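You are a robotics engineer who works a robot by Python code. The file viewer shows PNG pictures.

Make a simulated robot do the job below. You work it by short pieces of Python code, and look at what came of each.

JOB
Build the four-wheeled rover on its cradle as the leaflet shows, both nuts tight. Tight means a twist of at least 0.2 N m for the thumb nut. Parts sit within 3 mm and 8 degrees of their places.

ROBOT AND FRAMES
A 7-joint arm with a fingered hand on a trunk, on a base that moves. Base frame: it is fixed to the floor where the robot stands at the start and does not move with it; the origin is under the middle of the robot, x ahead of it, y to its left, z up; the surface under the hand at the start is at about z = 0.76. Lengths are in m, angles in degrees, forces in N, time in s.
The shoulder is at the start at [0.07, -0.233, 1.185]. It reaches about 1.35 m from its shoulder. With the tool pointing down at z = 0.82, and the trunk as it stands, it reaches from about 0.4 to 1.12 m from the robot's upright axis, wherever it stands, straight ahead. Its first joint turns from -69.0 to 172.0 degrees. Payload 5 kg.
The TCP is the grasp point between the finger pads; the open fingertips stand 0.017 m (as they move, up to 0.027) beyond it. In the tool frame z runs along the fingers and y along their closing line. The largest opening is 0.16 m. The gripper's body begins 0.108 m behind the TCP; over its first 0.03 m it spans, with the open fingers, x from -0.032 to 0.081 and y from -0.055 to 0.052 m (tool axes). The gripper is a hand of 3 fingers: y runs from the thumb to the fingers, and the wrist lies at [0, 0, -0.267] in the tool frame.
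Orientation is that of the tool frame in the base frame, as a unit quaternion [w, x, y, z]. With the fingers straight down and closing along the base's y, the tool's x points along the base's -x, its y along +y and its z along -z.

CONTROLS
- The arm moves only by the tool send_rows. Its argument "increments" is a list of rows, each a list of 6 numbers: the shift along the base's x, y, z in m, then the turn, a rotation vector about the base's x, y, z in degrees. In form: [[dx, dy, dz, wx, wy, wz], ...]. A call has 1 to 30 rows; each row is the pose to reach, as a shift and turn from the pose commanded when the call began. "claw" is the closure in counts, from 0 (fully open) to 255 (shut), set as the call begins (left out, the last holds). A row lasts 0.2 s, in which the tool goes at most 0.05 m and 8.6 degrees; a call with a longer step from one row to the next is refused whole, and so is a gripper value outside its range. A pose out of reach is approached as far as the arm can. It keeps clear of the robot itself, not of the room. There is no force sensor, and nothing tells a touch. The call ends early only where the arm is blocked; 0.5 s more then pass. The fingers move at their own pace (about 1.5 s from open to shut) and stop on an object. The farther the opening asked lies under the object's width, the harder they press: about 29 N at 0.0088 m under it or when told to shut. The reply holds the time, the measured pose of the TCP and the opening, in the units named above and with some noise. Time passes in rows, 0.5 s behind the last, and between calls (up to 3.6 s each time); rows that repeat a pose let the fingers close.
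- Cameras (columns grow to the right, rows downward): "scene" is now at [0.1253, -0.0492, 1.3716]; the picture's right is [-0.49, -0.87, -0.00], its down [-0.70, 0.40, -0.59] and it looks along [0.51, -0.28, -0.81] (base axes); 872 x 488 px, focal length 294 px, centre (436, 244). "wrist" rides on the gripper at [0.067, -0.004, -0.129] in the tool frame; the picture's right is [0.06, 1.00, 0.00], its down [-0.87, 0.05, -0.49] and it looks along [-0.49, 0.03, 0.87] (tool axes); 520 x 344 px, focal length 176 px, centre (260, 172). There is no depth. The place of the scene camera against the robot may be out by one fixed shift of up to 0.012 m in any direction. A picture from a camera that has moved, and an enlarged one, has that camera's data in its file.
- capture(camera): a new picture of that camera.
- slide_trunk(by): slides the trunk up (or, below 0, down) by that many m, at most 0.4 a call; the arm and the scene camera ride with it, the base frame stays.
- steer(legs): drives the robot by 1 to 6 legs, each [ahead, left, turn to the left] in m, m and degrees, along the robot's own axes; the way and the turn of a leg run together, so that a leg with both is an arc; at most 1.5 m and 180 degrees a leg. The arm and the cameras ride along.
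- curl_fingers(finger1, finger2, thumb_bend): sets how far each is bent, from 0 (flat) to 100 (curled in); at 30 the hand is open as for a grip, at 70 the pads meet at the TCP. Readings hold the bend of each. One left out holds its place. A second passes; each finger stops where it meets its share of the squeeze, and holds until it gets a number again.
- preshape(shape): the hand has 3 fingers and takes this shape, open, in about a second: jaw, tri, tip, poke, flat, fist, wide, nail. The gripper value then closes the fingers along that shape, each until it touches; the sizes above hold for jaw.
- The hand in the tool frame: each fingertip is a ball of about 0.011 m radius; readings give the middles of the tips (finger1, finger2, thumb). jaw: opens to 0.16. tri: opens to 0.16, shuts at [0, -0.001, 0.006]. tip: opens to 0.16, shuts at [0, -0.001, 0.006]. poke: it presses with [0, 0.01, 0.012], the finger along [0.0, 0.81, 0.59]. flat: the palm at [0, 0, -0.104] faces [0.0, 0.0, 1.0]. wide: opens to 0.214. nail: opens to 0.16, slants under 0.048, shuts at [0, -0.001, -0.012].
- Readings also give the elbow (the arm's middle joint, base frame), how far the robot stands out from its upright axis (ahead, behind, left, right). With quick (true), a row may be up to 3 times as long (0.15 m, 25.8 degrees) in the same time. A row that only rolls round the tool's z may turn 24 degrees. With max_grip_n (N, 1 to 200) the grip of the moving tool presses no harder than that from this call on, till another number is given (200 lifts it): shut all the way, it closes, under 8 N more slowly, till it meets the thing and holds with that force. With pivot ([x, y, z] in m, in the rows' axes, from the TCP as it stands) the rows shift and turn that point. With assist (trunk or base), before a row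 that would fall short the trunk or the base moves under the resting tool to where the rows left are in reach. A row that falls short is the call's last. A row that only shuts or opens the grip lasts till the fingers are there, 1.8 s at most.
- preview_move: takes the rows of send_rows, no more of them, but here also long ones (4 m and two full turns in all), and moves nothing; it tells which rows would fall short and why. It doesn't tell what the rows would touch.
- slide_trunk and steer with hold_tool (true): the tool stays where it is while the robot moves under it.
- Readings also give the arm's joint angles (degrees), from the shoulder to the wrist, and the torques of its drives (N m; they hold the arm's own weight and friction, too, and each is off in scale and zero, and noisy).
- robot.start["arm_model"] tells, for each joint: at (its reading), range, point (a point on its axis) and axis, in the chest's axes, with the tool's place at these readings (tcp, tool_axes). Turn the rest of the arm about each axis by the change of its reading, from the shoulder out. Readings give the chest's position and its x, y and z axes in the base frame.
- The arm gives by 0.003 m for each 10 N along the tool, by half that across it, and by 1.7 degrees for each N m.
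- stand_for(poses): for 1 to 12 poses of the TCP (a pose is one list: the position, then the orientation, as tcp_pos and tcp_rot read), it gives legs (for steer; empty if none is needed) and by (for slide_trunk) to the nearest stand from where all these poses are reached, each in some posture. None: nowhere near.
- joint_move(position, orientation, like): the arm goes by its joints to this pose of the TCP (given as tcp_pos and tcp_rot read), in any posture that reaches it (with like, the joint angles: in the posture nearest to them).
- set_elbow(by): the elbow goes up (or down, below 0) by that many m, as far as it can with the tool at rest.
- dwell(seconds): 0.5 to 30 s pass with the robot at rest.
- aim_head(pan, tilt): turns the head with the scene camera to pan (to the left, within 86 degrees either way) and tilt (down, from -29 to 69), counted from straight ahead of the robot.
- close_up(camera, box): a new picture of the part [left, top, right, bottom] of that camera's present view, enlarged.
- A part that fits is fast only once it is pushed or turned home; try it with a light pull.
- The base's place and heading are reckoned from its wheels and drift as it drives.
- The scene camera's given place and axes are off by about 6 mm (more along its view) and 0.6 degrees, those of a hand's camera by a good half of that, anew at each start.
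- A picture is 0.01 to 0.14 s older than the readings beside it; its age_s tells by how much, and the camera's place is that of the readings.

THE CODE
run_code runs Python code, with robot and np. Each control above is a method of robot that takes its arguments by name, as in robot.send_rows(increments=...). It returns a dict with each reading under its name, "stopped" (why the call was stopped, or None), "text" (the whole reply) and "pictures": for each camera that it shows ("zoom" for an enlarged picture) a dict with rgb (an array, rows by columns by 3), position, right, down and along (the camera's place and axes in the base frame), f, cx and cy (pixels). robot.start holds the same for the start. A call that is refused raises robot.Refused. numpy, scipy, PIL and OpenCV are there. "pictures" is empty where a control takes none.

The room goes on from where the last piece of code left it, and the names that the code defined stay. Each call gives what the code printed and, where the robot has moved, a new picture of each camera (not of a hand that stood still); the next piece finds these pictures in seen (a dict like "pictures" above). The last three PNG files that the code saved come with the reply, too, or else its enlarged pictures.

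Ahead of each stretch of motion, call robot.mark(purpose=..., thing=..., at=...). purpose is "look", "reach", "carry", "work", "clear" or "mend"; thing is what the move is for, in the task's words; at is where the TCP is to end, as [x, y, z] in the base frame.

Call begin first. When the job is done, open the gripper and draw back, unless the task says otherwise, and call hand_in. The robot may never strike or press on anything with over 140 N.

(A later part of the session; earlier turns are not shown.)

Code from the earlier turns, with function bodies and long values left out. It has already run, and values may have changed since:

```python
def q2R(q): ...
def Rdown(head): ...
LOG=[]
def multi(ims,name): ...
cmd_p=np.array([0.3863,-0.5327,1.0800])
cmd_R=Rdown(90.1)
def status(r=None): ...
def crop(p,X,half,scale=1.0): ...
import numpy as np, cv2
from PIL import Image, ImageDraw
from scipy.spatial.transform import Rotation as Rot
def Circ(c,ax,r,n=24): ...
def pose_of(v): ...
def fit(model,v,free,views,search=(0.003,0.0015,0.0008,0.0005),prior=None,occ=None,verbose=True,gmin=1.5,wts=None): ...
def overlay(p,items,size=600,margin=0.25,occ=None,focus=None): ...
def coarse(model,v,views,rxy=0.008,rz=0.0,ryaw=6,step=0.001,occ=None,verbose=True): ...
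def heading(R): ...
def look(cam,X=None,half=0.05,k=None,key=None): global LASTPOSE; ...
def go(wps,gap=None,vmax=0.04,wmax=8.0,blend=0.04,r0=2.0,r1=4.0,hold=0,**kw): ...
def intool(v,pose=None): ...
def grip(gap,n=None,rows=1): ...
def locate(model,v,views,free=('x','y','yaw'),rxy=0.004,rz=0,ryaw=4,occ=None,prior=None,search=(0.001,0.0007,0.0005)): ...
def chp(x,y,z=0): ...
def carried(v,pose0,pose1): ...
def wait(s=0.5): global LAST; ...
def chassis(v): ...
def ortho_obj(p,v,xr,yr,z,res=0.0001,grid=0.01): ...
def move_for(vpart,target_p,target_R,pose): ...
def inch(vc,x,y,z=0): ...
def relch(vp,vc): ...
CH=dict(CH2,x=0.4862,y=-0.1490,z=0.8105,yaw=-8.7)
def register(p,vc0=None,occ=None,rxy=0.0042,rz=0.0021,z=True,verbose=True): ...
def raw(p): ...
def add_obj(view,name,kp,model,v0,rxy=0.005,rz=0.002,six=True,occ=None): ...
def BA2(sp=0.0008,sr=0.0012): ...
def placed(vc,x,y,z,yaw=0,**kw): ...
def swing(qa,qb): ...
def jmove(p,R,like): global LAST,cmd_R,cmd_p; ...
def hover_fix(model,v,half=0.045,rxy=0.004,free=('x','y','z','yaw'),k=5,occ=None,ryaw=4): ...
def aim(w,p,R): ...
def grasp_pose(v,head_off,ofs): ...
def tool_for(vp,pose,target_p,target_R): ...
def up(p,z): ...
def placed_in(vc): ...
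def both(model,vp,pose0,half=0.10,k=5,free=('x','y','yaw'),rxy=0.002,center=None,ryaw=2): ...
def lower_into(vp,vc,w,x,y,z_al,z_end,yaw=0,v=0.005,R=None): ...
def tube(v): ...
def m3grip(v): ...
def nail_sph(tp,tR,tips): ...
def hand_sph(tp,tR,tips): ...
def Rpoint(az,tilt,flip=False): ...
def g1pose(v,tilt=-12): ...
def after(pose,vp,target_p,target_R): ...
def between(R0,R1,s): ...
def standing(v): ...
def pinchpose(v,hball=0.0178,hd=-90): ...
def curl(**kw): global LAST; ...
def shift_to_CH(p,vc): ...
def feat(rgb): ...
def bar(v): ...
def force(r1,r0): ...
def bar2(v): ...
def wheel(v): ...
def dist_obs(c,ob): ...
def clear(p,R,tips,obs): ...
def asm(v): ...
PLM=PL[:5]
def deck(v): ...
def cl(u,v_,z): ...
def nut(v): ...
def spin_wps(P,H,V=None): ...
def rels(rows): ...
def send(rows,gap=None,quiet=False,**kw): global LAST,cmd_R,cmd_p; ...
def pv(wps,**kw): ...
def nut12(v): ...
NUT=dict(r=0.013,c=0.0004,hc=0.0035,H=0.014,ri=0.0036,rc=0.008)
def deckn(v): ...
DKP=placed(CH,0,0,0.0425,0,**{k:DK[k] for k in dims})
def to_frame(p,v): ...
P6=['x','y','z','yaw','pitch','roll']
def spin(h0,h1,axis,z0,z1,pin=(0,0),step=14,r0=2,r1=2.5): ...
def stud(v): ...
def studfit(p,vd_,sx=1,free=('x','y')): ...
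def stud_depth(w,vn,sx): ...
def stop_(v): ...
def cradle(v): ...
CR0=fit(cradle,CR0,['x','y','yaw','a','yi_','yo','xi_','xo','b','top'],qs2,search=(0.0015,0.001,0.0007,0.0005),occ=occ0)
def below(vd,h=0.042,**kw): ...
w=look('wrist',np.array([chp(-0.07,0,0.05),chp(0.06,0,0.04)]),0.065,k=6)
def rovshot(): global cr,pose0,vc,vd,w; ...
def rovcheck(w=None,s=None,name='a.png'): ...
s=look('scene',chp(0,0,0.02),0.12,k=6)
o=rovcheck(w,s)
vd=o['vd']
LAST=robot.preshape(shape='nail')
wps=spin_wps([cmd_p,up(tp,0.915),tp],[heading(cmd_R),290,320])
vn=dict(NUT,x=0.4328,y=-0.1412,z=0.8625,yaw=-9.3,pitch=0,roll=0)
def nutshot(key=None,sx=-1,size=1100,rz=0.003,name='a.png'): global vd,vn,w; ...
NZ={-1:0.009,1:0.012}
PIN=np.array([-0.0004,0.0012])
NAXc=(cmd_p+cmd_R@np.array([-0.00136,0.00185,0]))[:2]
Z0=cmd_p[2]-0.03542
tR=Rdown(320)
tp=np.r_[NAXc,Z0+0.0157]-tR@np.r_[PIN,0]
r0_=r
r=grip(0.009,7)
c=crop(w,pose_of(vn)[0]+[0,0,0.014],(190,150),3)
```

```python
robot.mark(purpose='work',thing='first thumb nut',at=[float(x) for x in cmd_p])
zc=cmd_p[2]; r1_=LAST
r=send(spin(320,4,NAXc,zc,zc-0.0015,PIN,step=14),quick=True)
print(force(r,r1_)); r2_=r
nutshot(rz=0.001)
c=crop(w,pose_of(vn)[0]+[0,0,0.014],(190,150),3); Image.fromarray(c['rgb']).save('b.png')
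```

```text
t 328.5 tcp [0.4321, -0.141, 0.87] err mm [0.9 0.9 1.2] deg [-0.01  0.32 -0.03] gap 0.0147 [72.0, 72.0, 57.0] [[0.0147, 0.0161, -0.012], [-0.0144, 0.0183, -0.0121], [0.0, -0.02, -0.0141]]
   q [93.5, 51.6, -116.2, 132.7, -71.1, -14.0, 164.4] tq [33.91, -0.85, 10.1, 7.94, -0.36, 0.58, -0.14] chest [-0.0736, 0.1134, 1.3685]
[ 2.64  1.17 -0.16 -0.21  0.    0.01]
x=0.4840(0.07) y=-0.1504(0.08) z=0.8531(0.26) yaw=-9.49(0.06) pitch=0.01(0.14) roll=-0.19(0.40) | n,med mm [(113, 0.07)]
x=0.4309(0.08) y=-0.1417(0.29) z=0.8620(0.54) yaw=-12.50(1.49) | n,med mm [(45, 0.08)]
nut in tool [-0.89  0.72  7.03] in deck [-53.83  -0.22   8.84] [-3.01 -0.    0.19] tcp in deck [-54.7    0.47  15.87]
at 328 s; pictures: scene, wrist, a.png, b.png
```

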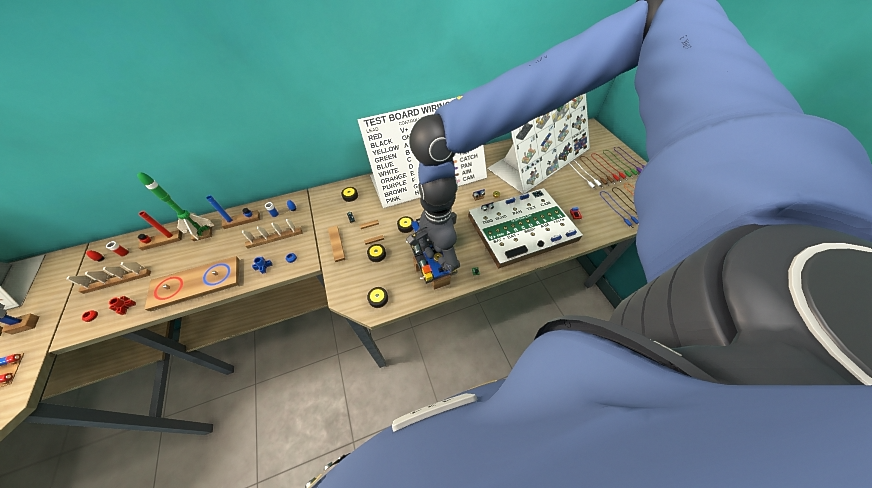

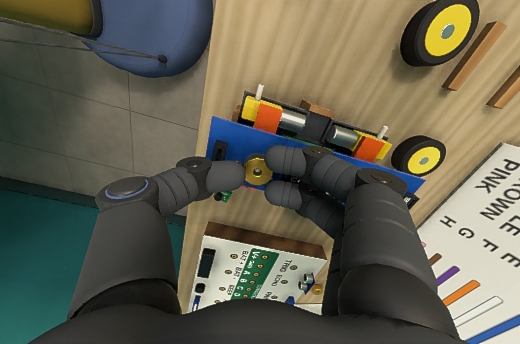

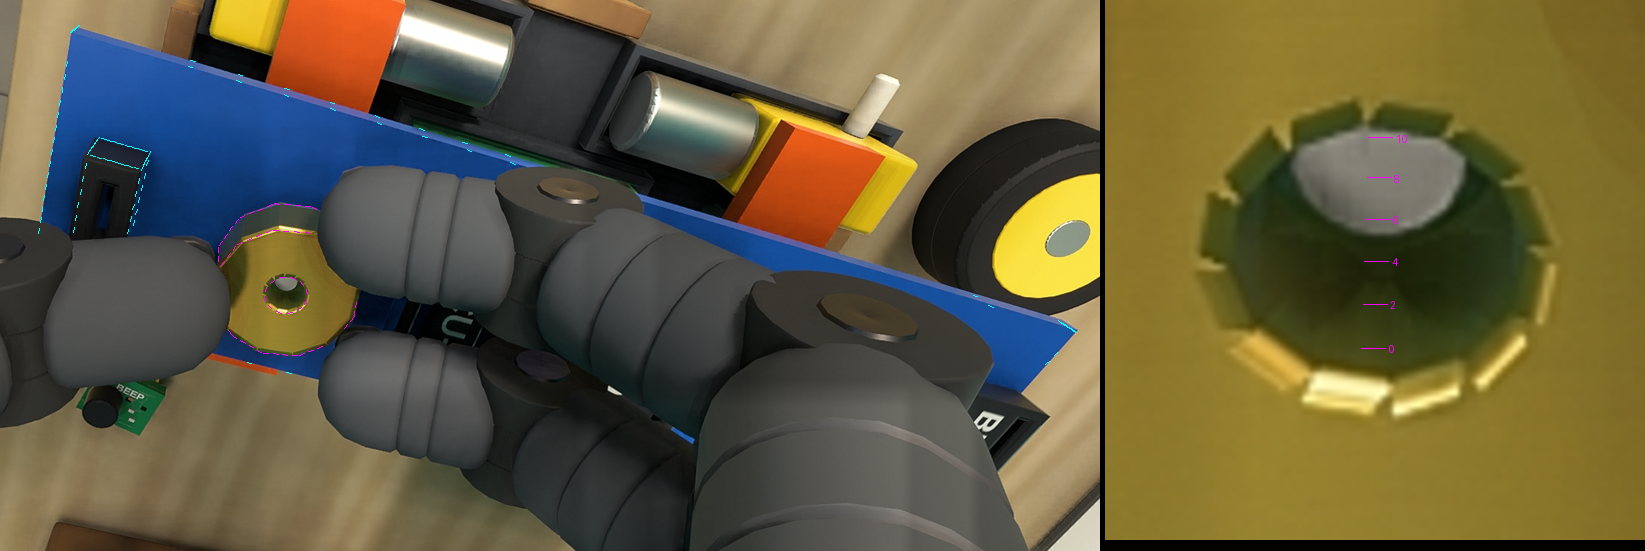

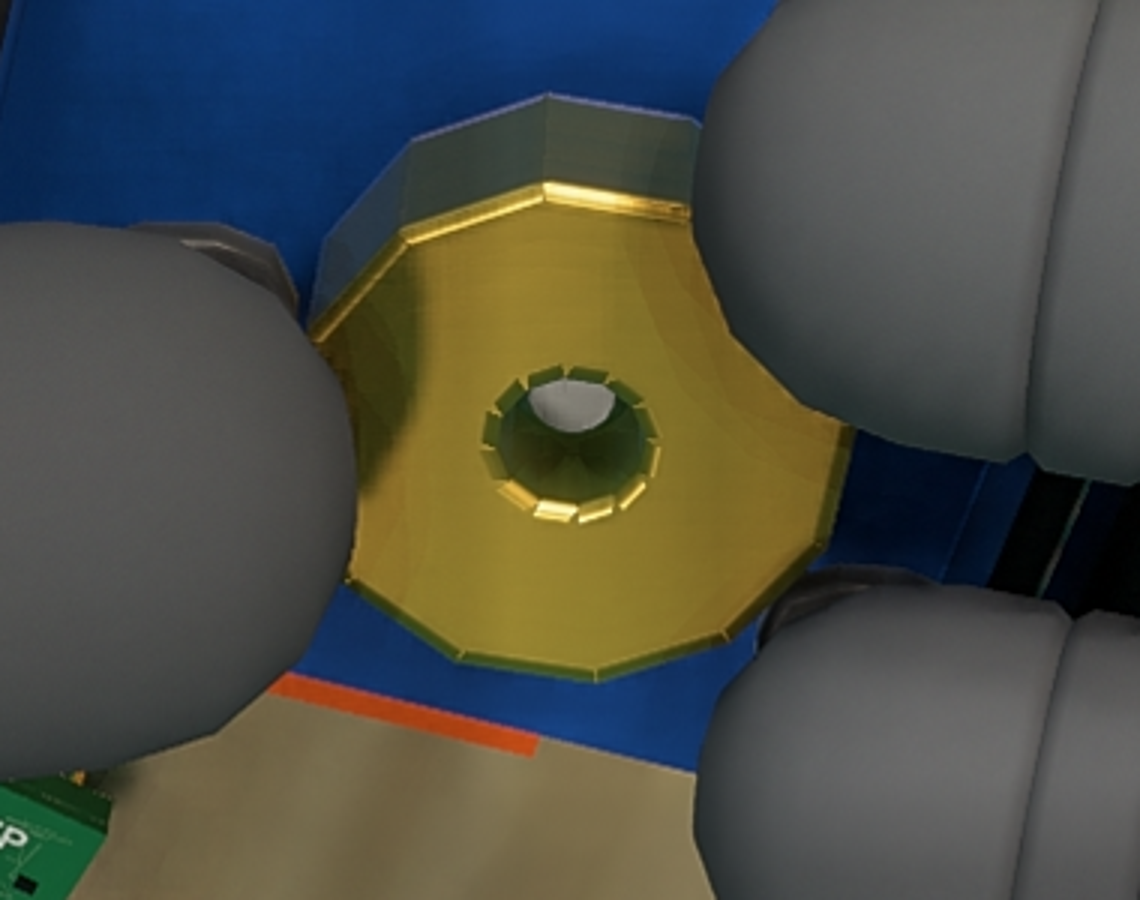

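```python
def holefit(w,vn):
    """depth of the stud's tip under the nut's top, from the two circles"""
    p,_=pose_of(vn); top=p+[0,0,0.014]
    c=crop(w,top,(45,45),6); g=c['rgb'].astype(float); sat=(g[...,0]-g[...,2])/(g.sum(-1)/3+10)
    m=((sat<0.25)&(g.mean(-1)>70)).astype(np.uint8); yy,xx=np.mgrid[:540,:540]; m[np.hypot(xx-270,yy-270)>175]=0
    n,lab,st,_=cv2.connectedComponentsWithStats(m)
    def hole(v): return [Circ((0,0,0),2,v['ri'],24)]
    return c
PIN=np.array([-0.0004,0.0005])
def cycle(zs,ze,h0=4,h1=320,h2=4,n=7,tgt=0.009,step=14):
    z=cmd_p[2]; zs+=Z0; ze+=Z0
    back=spin(h0,h1,NAXc,0,0,PIN,step=22,r0=2,r1=2); k=len(back)
    rows=[(cmd_p+[0,0,0.0003],cmd_R.copy()),(cmd_p+[0,0,0.0012],cmd_R.copy())]+[(up(p,zs+0.002*min(1,(k-1-i)/3)),R) for i,(p,R) in enumerate(back)]
    r=send(rows,0.027,quick=True,quiet=True); ra=r
    rows=[(cmd_p.copy(),cmd_R.copy())]*3+spin(h1,h2,NAXc,zs,ze,PIN,step=step)
    r=send(rows,tgt,quick=True,max_grip_n=n); print('back tq',ra['joint torques'],'force',force(r,ra)); return r
def deck_ok(): return abs(vd['yaw']+9.3)<0.9 and abs(vd['pitch'])<0.8 and abs(vd['z']-0.8536)<0.0025
ims=[]
for zs,ze in ((0.0148,0.0140),(0.0146,0.0138)):
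    cycle(zs,ze); NZ[-1]-=0.0009
    nutshot(rz=0.001); ims.append(stud_depth(w,vn,-1))
    if not deck_ok(): print('STOP'); break
multi(ims,'b.png')
```

```text
t 340.4 tcp [0.4317, -0.1426, 0.8695] err mm [-0.2 -0.7  0.9] deg [ 0.24  0.09 -0.27] gap 0.0146 [72.0, 72.0, 56.0] [[0.0153, 0.0171, -0.0115], [-0.0154, 0.0165, -0.0119], [-0.0007, -0.0203, -0.0145]]
   q [92.9, 51.9, -115.7, 132.6, -71.1, -14.2, 164.1] tq [34.11, -2.17, 10.69, 8.01, 0.87, 0.58, -0.16] chest [-0.0738, 0.1139, 1.3696]
back tq [37.09, -3.85, 11.1, 6.28, 0.04, -0.3, -0.2] force [ 2.8  -2.22  1.77 -0.23  0.03  0.05]
x=0.4857(0.07) y=-0.1516(0.07) z=0.8524(0.23) yaw=-9.47(0.05) pitch=-0.04(0.14) roll=-0.21(0.38) | n,med mm [(118, 0.03)]
x=0.4325(0.06) y=-0.1441(0.21) z=0.8574(0.39) yaw=-1.71(1.12) | n,med mm [(51, 0.05)]
nut in tool [-1.14  0.32 10.4 ] in deck [-53.67  -1.38   5.04] [7.76 0.01 0.22] tcp in deck [-54.2   -0.4   15.45]
t 352.7 tcp [0.4321, -0.1409, 0.8682] err mm [ 0.2  1.  -0.2] deg [ 0.23  0.25 -0.44] gap 0.0137 [72.0, 72.0, 57.0] [[0.0146, 0.0159, -0.0121], [-0.0139, 0.0177, -0.0119], [0.0001, -0.0194, -0.0129]]
   q [91.6, 51.8, -115.1, 132.0, -71.2, -15.0, 163.8] tq [35.34, 0.22, 10.72, 7.39, -0.04, -0.12, -0.19] chest [-0.0736, 0.1144, 1.3771]
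back tq [36.9, -3.65, 11.29, 6.78, 0.24, -0.26, -0.13] force [ 1.33  1.52  0.47 -0.29  0.16 -0.04]
x=0.4860(0.07) y=-0.1497(0.08) z=0.8539(0.25) yaw=-9.33(0.06) pitch=-0.00(0.14) roll=-0.16(0.39) | n,med mm [(111, 0.06)]
x=0.4328(0.07) y=-0.1423(0.22) z=0.8581(0.40) yaw=-12.03(1.17) | n,med mm [(47, 0.04)]
nut in tool [-1.81  0.59 10.91] in deck [-53.73  -1.33   4.23] [-2.69  0.01  0.15] tcp in deck [-54.67   0.24  15.15]
at 353 s; pictures: scene, wrist, a.png, b.png
```

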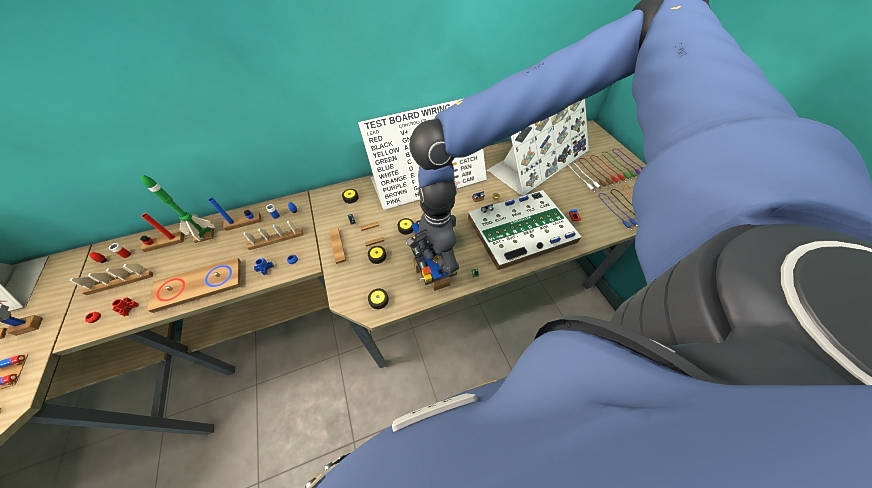

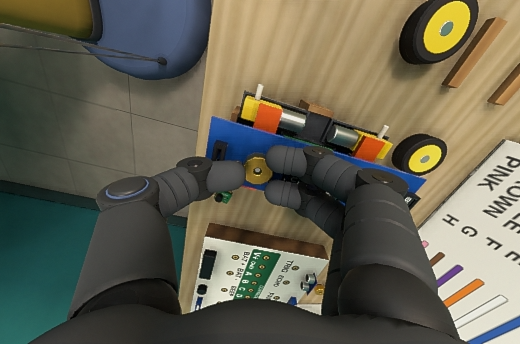

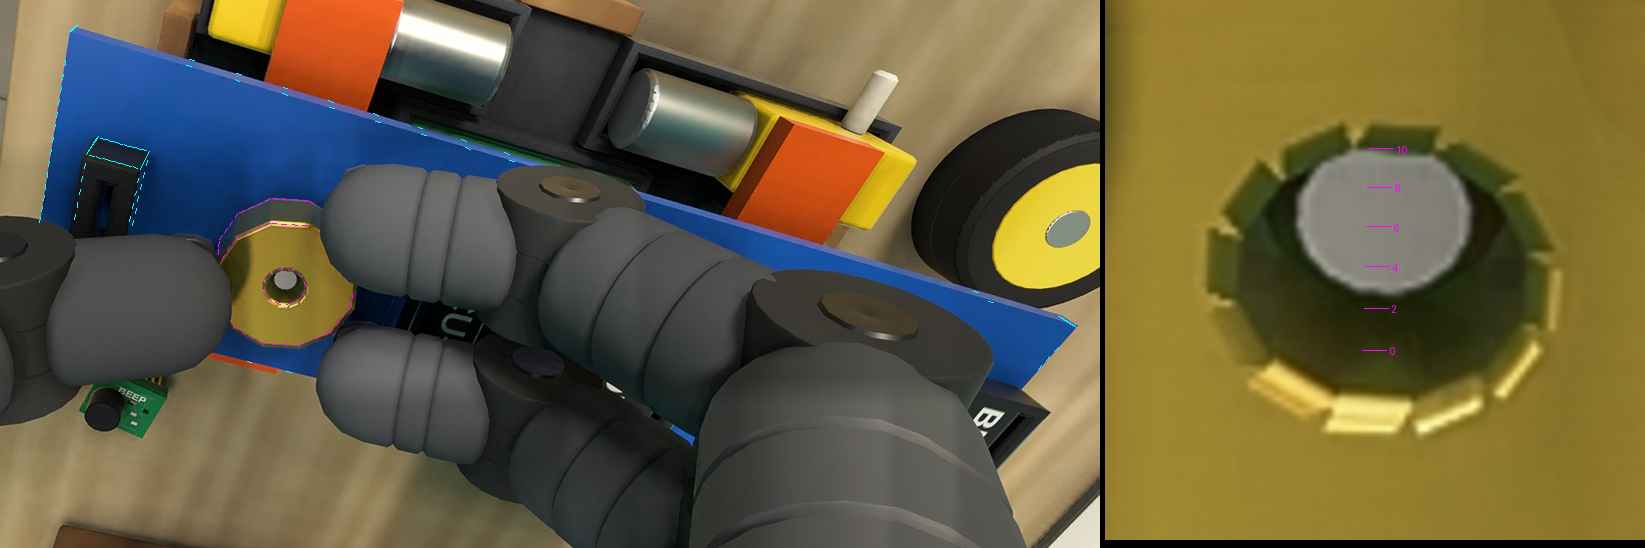

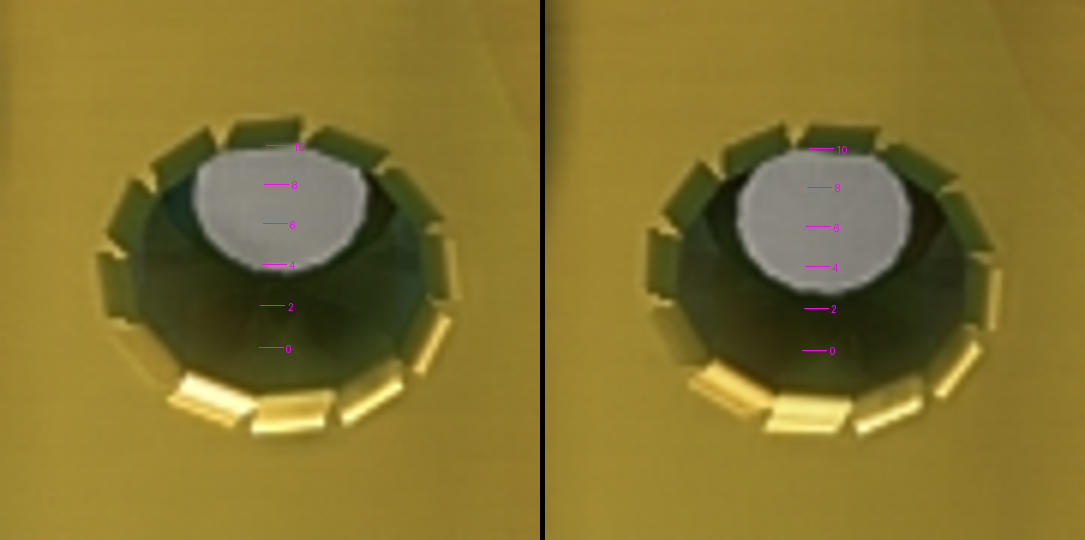

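```python
im0=stud_depth(w,vn,-1)
cycle(0.0143,0.0136); NZ[-1]-=0.0008
nutshot(rz=0.001); multi([im0,stud_depth(w,vn,-1)],'b.png'); print(deck_ok())
```

```text
t 364.6 tcp [0.432, -0.1408, 0.8691] err mm [0.1 1.1 0.9] deg [ 0.08 -0.08  0.13] gap 0.013 [72.0, 72.0, 57.0] [[0.0152, 0.016, -0.012], [-0.0147, 0.016, -0.0114], [0.0006, -0.0208, -0.0127]]
   q [91.6, 51.9, -114.7, 132.4, -71.7, -15.2, 163.7] tq [35.1, 0.97, 10.62, 6.4, -0.25, -0.11, -0.19] chest [-0.0736, 0.1134, 1.3748]
back tq [36.7, -2.22, 11.28, 6.72, 0.22, -0.38, -0.18] force [ 0.6   1.94  0.94 -0.25 -0.14  0.01]
x=0.4869(0.10) y=-0.1503(0.11) z=0.8532(0.61) yaw=-9.68(0.07) pitch=-0.06(0.29) roll=-0.30(0.42) | n,med mm [(106, 0.04)]
x=0.4337(0.09) y=-0.1412(0.39) z=0.8592(0.68) yaw=-7.02(2.42) | n,med mm [(31, 0.09)]
nut in tool [-0.2   0.55  9.72] in deck [-53.9    0.03   6.06] [2.66 0.05 0.3 ] tcp in deck [-54.47   0.05  15.78]
True
at 365 s; pictures: scene, wrist, a.png, b.png
```

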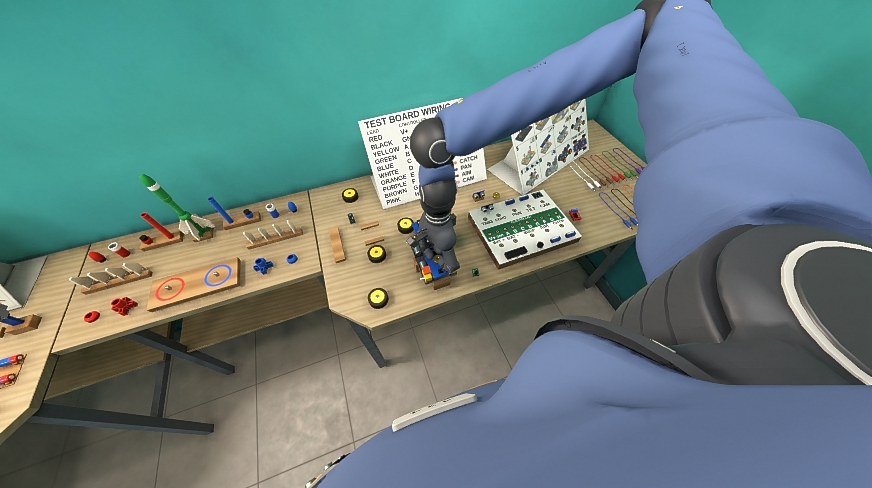

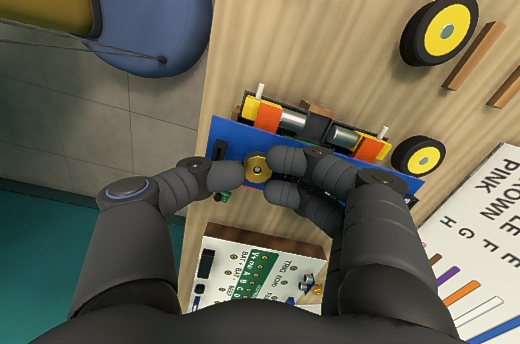

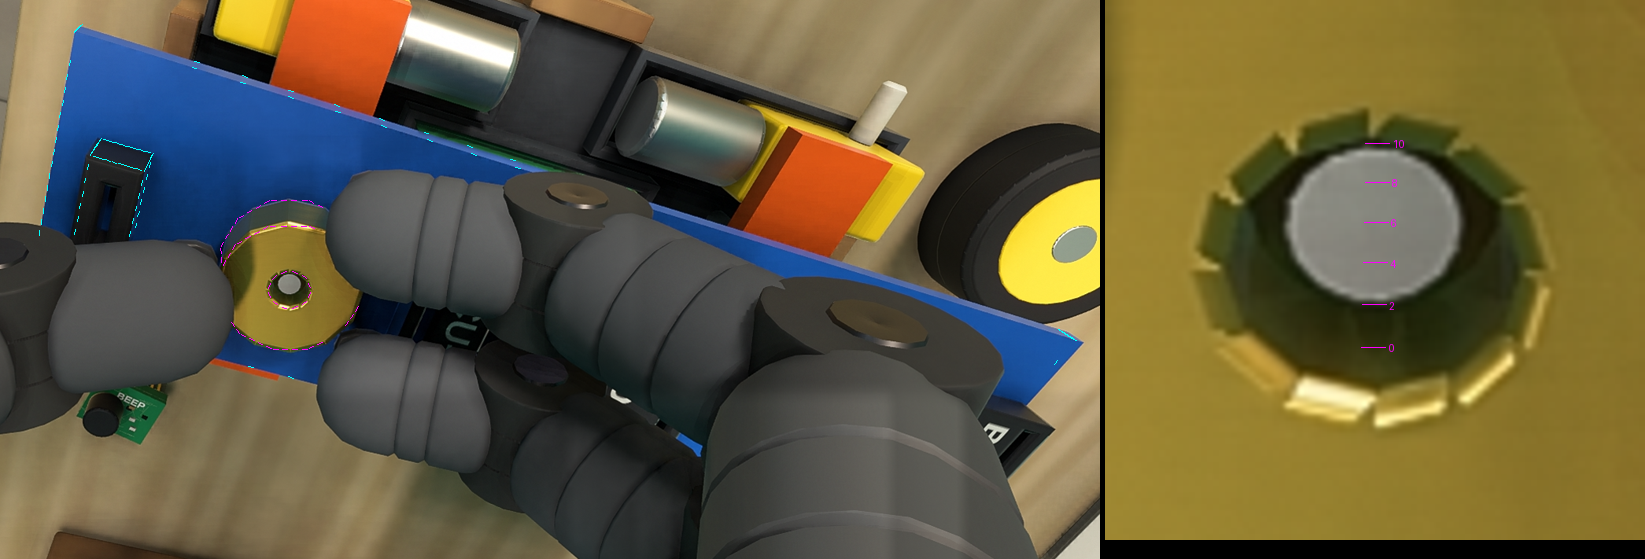

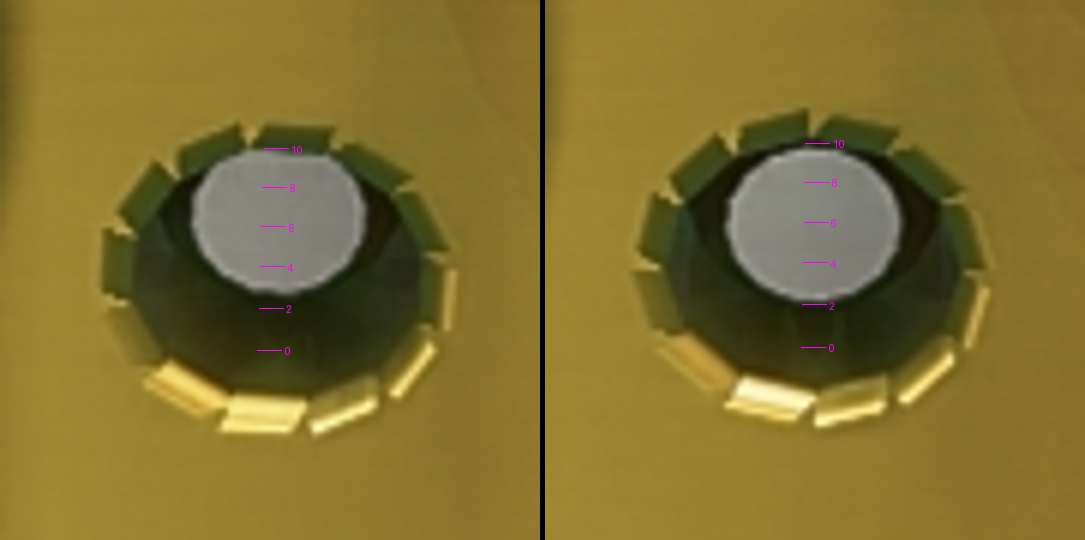

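```python
cycle(0.0140,0.0138,h2=230,n=12,tgt=0.007)
hh=230
def turn(dh,step=12,dz=0.0,**kw):
    global hh
    z=cmd_p[2]; r=send(spin(hh,hh-dh,NAXc,z,z+dz,PIN,step=step,r0=1.5,r1=1.5),quick=True,quiet=True,**kw); hh-=dh
    e=np.degrees(Rot.from_matrix(q2R(r['tcp_rot'])@cmd_R.T).as_rotvec())
    print('heading',hh,'tq',r['joint torques'],'gap',r['finger_gap'],'err',e.round(2),((np.array(r['tcp_pos'])-cmd_p)*1000).round(1)); return r['joint torques'][6]
t7=LAST['joint torques'][6]
while t7<-0.07 and hh>60:
    t7=turn(56)
nutshot(rz=0.001); print(deck_ok())
```

```text
t 373.4 tcp [0.4349, -0.1433, 0.8682] err mm [ 1.9 -1.2 -0.2] deg [ 0.11 -0.04 -0.13] gap 0.0123 [73.0, 72.0, 57.0] [[0.0157, 0.0143, -0.0116], [-0.0148, 0.0166, -0.0124], [-0.0001, -0.0196, -0.0128]]
   q [96.5, 50.3, -121.6, 132.2, -67.0, -14.6, -62.2] tq [34.19, -1.0, 9.51, 7.55, -0.26, 0.51, 0.01] chest [-0.0731, 0.1145, 1.3769]
back tq [36.82, -2.29, 10.69, 6.39, 0.11, -0.24, -0.16] force [ 2.92  0.69  0.72 -0.05 -0.01  0.16]
x=0.4849(0.03) y=-0.1517(0.04) z=0.8540(0.12) yaw=-10.47(0.04) pitch=-0.19(0.11) roll=0.02(0.23) | n,med mm [(209, 0.04)]
x=0.4323(0.18) y=-0.1425(0.20) z=0.8602(0.45) yaw=5.33(1.35) | n,med mm [(37, 0.03)]
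nut in tool [-1.29 -0.21  8.32] in deck [-53.44  -0.53   6.45] [15.8   0.19  0.03] tcp in deck [-52.4   -1.37  14.76]
False
at 373 s; pictures: scene, wrist, a.png
```

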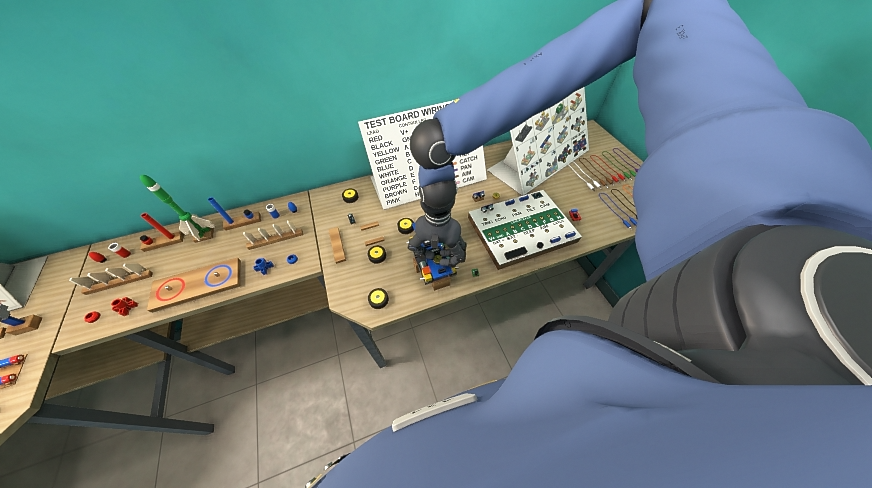

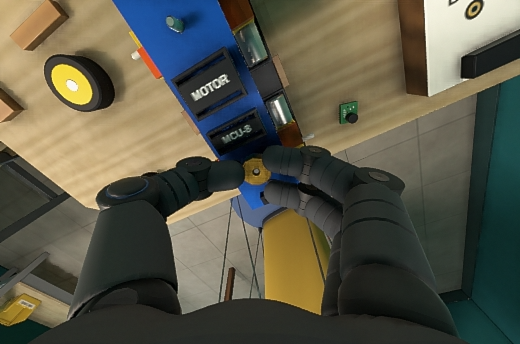

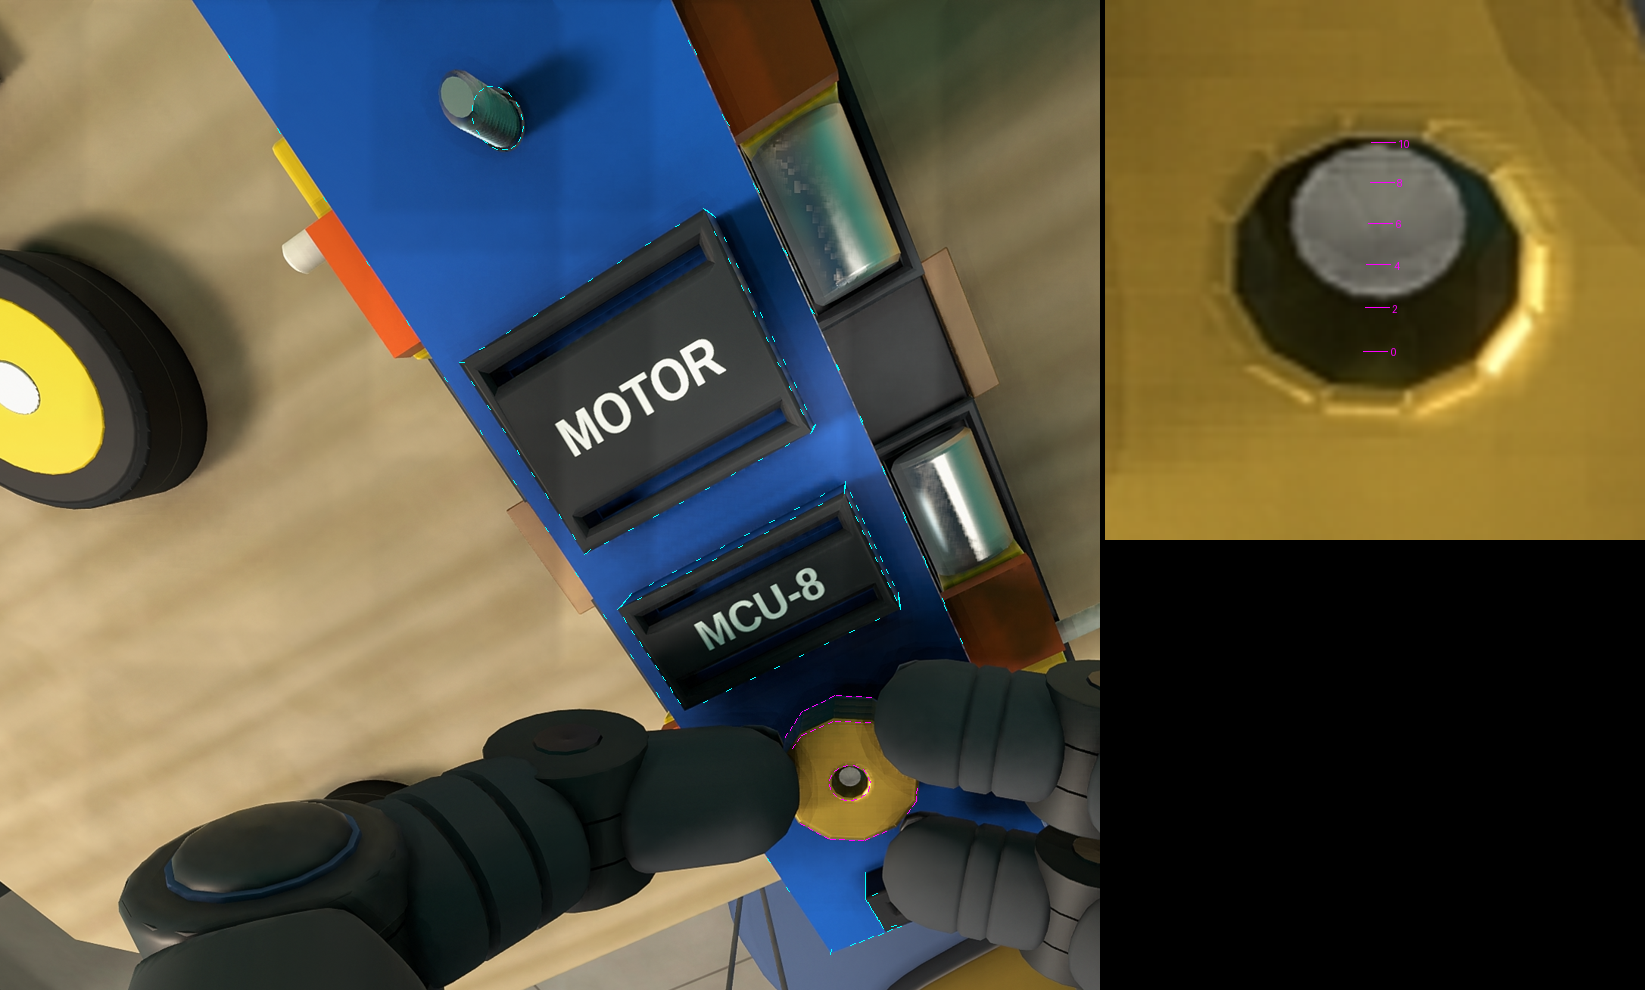

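```python
r=send([(cmd_p+[0,0,-0.0005],cmd_R.copy())]*3,0.002,max_grip_n=20)
t7=turn(12,step=5)
nutshot(rz=0.001)
vc=fit(asm,below(vd),P6,[w],search=(0.0015,0.001,0.0007),occ=[(deck,vd)]+PLM,prior=dict(roll=0.5,pitch=0.5,z=0.001))
```

```text
t 374.1 tcp [0.4348, -0.1433, 0.8686] err mm [ 1.8 -1.2  0.7] deg [ 0.18 -0.19 -0.13] gap 0.0104 [73.0, 72.0, 57.0] [[0.0157, 0.0143, -0.0116], [-0.0153, 0.0173, -0.0107], [-0.0004, -0.0198, -0.0111]]
   q [96.5, 50.3, -121.6, 132.3, -67.0, -14.7, -62.1] tq [32.66, -2.18, 8.05, 9.91, -0.19, 1.25, 0.05] chest [-0.0729, 0.114, 1.377]
heading 218 tq [32.25, -2.06, 8.82, 9.03, 0.36, 1.04, -0.03] gap 0.0102 err [ 0.1  -0.05  0.05] [ 1.7 -1.3  0.8]
x=0.4863(0.03) y=-0.1511(0.05) z=0.8529(0.13) yaw=-10.51(0.04) pitch=-0.28(0.10) roll=0.01(0.22) | n,med mm [(225, 0.05)]
x=0.4336(0.16) y=-0.1419(0.21) z=0.8594(0.46) yaw=-5.61(1.39) | n,med mm [(40, 0.05)]
nut in tool [-1.18 -0.09  8.64] in deck [-53.44  -0.64   6.74] [4.91 0.28 0.01] tcp in deck [-52.57  -1.5   15.38]
x=0.4868(0.06) y=-0.1512(0.05) z=0.8103(0.15) yaw=-10.17(0.03) pitch=-0.19(0.15) roll=0.72(0.13) | n,med mm [(216, 0.08)]
at 375 s; pictures: scene, wrist, a.png
```

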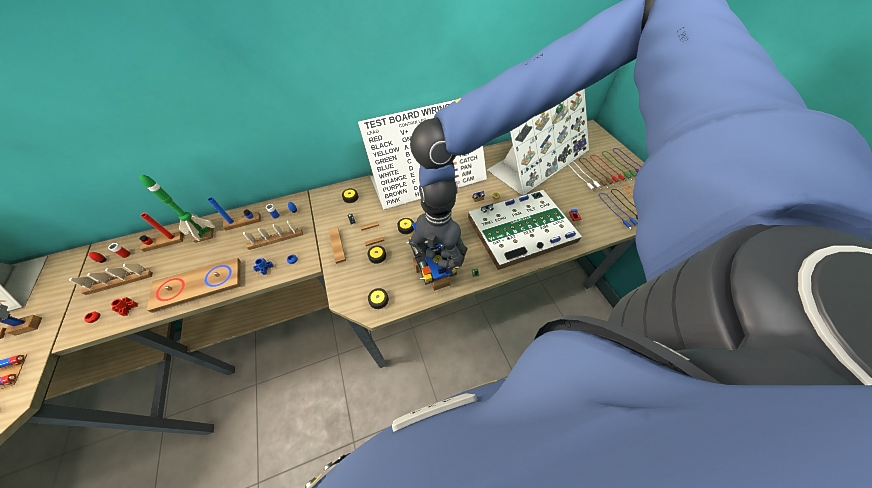

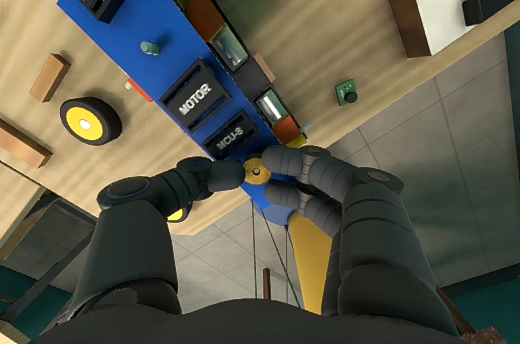

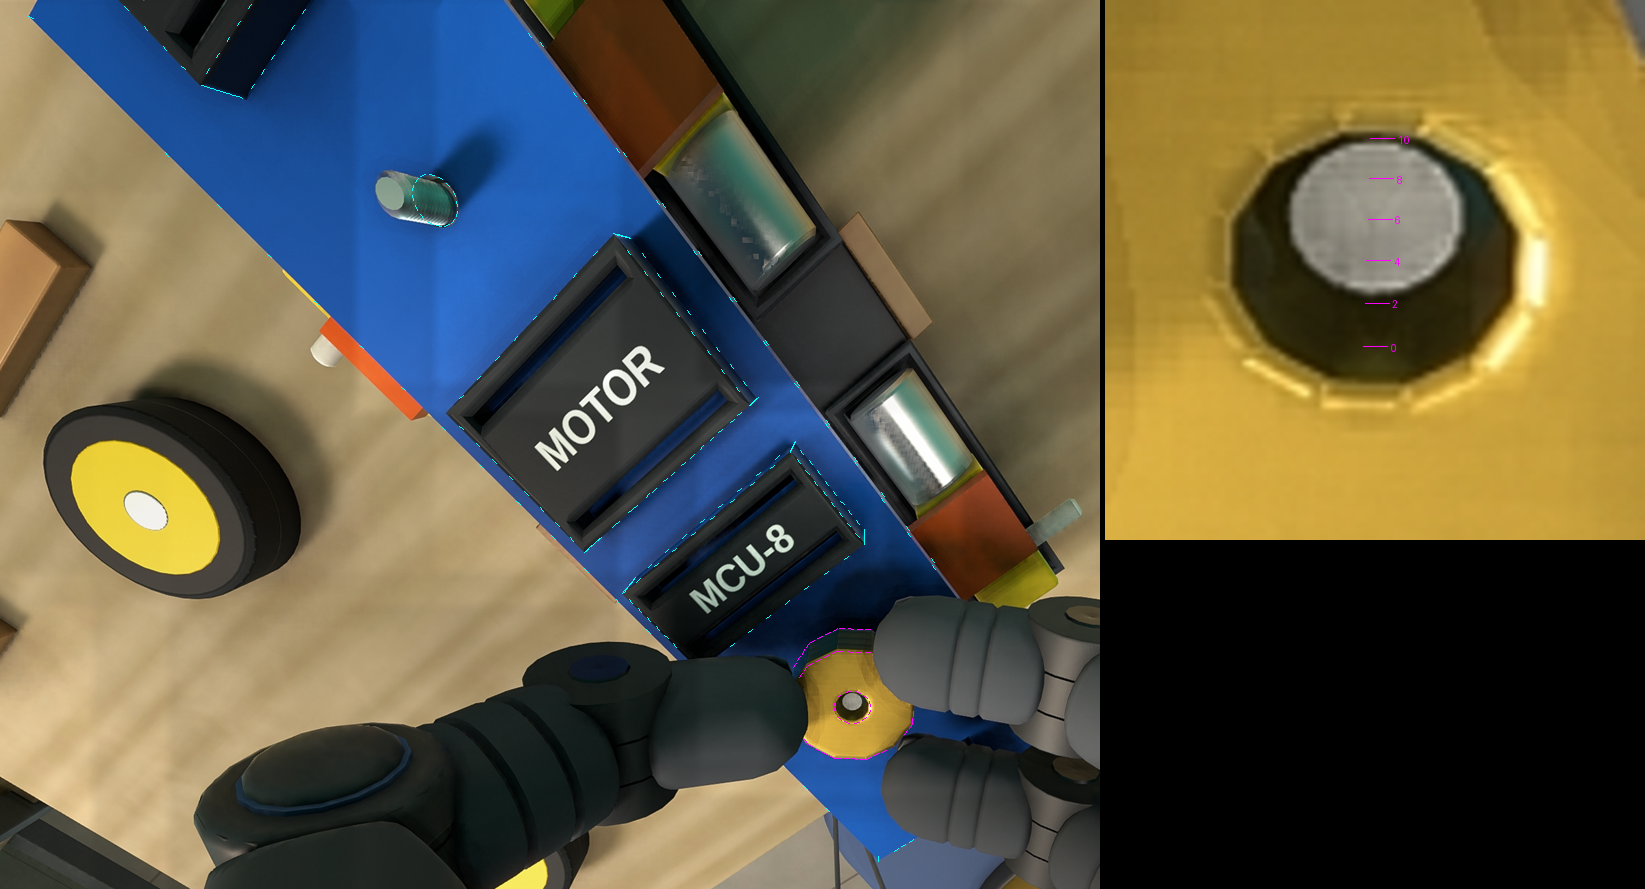

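```python
NAXc=NAXc+[0.0006,-0.0001]
for i in range(2):
    t7=turn(24,step=8)
    nutshot(rz=0.001)
    if t7>0.13 or abs(vd['pitch'])>1 or abs(vd['yaw']+10)>1.3: break
```

```text
heading 194 tq [33.12, -1.27, 9.27, 7.29, -0.03, 0.55, 0.01] gap 0.0102 err [0.07 0.09 0.13] [ 0.  -1.2  1.2]
x=0.4854(0.11) y=-0.1524(0.11) z=0.8545(0.29) yaw=-9.86(0.06) pitch=-0.39(0.15) roll=1.38(0.21) | n,med mm [(232, 0.13)]
x=0.4322(0.10) y=-0.1414(0.38) z=0.8601(0.70) yaw=1.86(2.13) | n,med mm [(28, 0.05)]
nut in tool [-1.37  0.3   9.89] in deck [-54.17   1.92   5.94] [11.71  0.66 -1.28] tcp in deck [-53.26   1.03  15.84]
heading 170 tq [34.99, -3.82, 12.5, 6.99, 1.81, 0.14, -0.08] gap 0.0102 err [ 0.15 -0.18  0.34] [ 0.5 -1.2 -0.4]
x=0.4843(0.08) y=-0.1515(0.06) z=0.8548(0.16) yaw=-10.05(0.03) pitch=0.15(0.09) roll=0.20(0.21) | n,med mm [(209, 0.11)]
x=0.4320(0.11) y=-0.1413(0.30) z=0.8595(0.53) yaw=-3.33(1.57) | n,med mm [(37, 0.04)]
nut in tool [-2.72  0.94  7.88] in deck [-53.31   0.95   4.62] [ 6.73 -0.12 -0.22] tcp in deck [-52.39  -1.75  12.51]
at 378 s; pictures: scene, wrist, a.png
```

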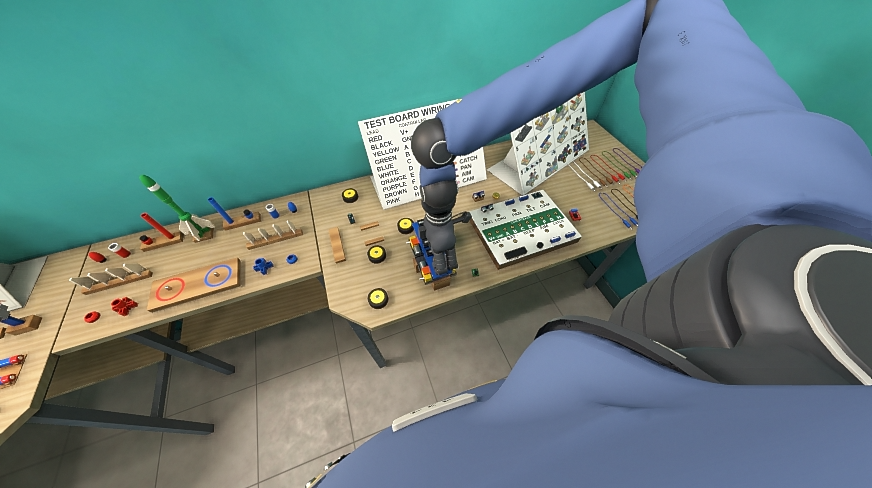

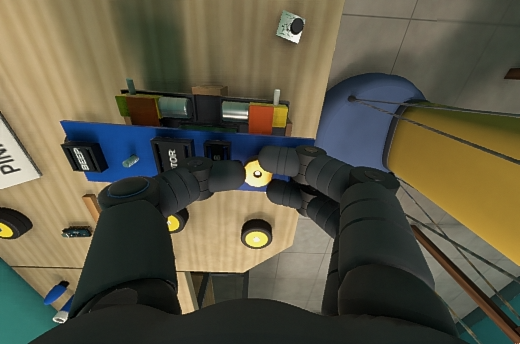

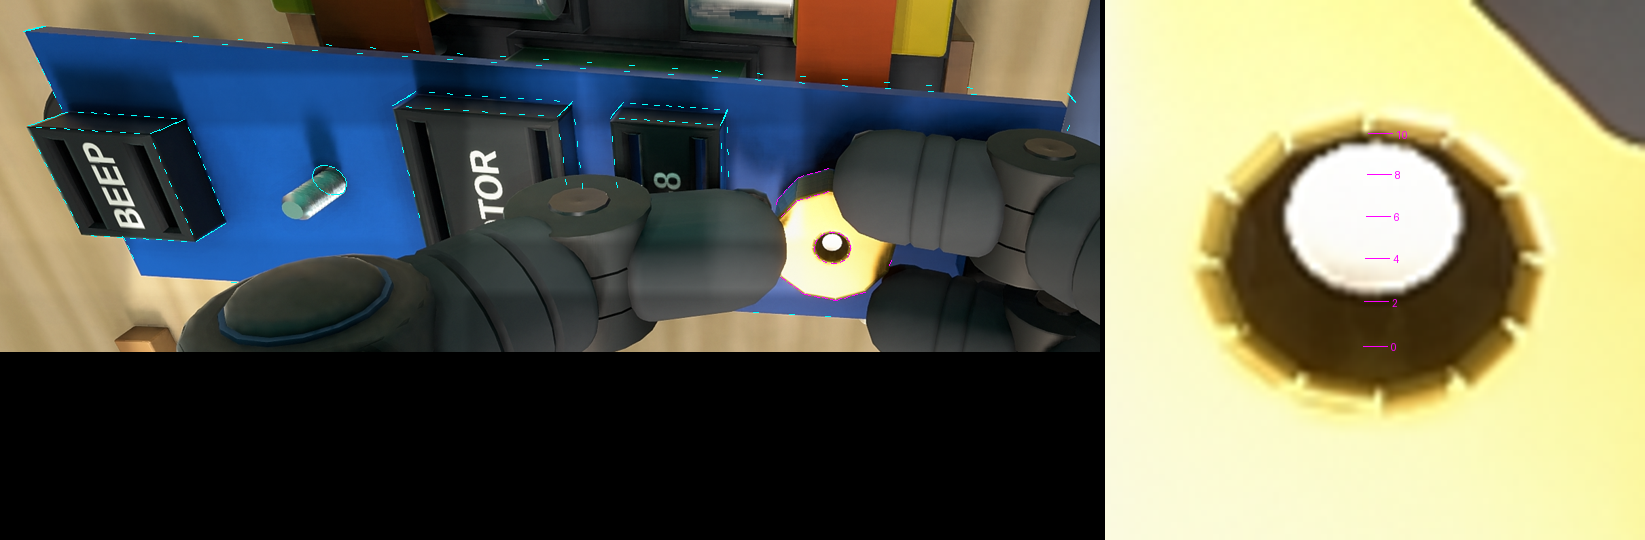

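```python
w=look('wrist',np.array([chp(-0.08,0,0.03),chp(0.08,0,0.03)]),0.07,k=6,key='w37')
best=None
for ro in (-6,-3,0,3):
    v=coarse(deck,dict(vd,roll=ro,pitch=0),[w],rxy=0.004,rz=0.003,ryaw=2,step=0.0007,occ=[(nut12,vn)])
    v=fit(deck,v,P6,[w],search=(0.0015,0.001,0.0007,0.0005),occ=[(nut12,vn)])
    if ro==-3: vd=v
vc=fit(asm,below(vd),P6,[w],search=(0.0015,0.001,0.0007),occ=[(deck,vd)]+PLM,prior=dict(roll=1,pitch=1,z=0.001))
print(relch(vd,vc),relch(vn,vd),pose_of(vd)[1].T@(w['tool'][0]-pose_of(vd)[0])*1000)
overlay(w,[(deck,vd),(asm,vc)],size=1500,margin=0.1,occ=PLM).save('a.png')
c=crop(w,pose_of(vn)[0]+[0,0,0.014],(190,150),3); Image.fromarray(c['rgb']).save('b.png')
s=look('scene',chp(-0.03,0,0.02),0.09,k=6); Image.fromarray(s['rgb']).resize((s['rgb'].shape[1]*2,s['rgb'].shape[0]*2),Image.BICUBIC).save('c.png')
```

```text
coarse [ 0.2 -0.5 -1.6] 0.0 4.02
x=0.4854(0.05) y=-0.1505(0.04) z=0.8534(0.11) yaw=-10.60(0.02) pitch=-0.28(0.07) roll=-0.02(0.19) | n,med mm [(262, 0.05)]
coarse [ 0.2  0.2 -0.9] 0.0 4.55
x=0.4854(0.05) y=-0.1505(0.04) z=0.8533(0.11) yaw=-10.60(0.02) pitch=-0.29(0.07) roll=-0.01(0.19) | n,med mm [(262, 0.05)]
coarse [ 0.2  0.2 -0.2] 0.0 5.27
x=0.4854(0.05) y=-0.1505(0.04) z=0.8534(0.11) yaw=-10.60(0.02) pitch=-0.29(0.07) roll=-0.01(0.19) | n,med mm [(262, 0.05)]
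coarse [-0.5  0.2  1.2] 0.0 4.8
x=0.4854(0.05) y=-0.1505(0.04) z=0.8534(0.11) yaw=-10.60(0.02) pitch=-0.29(0.07) roll=-0.00(0.19) | n,med mm [(262, 0.05)]
x=0.4853(0.07) y=-0.1505(0.05) z=0.8115(0.15) yaw=-10.25(0.04) pitch=-1.08(0.18) roll=0.38(0.14) | n,med mm [(260, 0.11)]
(array([ 0.89,  0.31, 41.87]), array([-0.35,  0.79, -0.4 ])) (array([-54.1 ,  -0.73,   6.47]), array([7.27, 0.28, 0.05])) [-53.0976  -3.4491  14.34  ]
at 378 s; pictures: a.png, b.png, c.png
```

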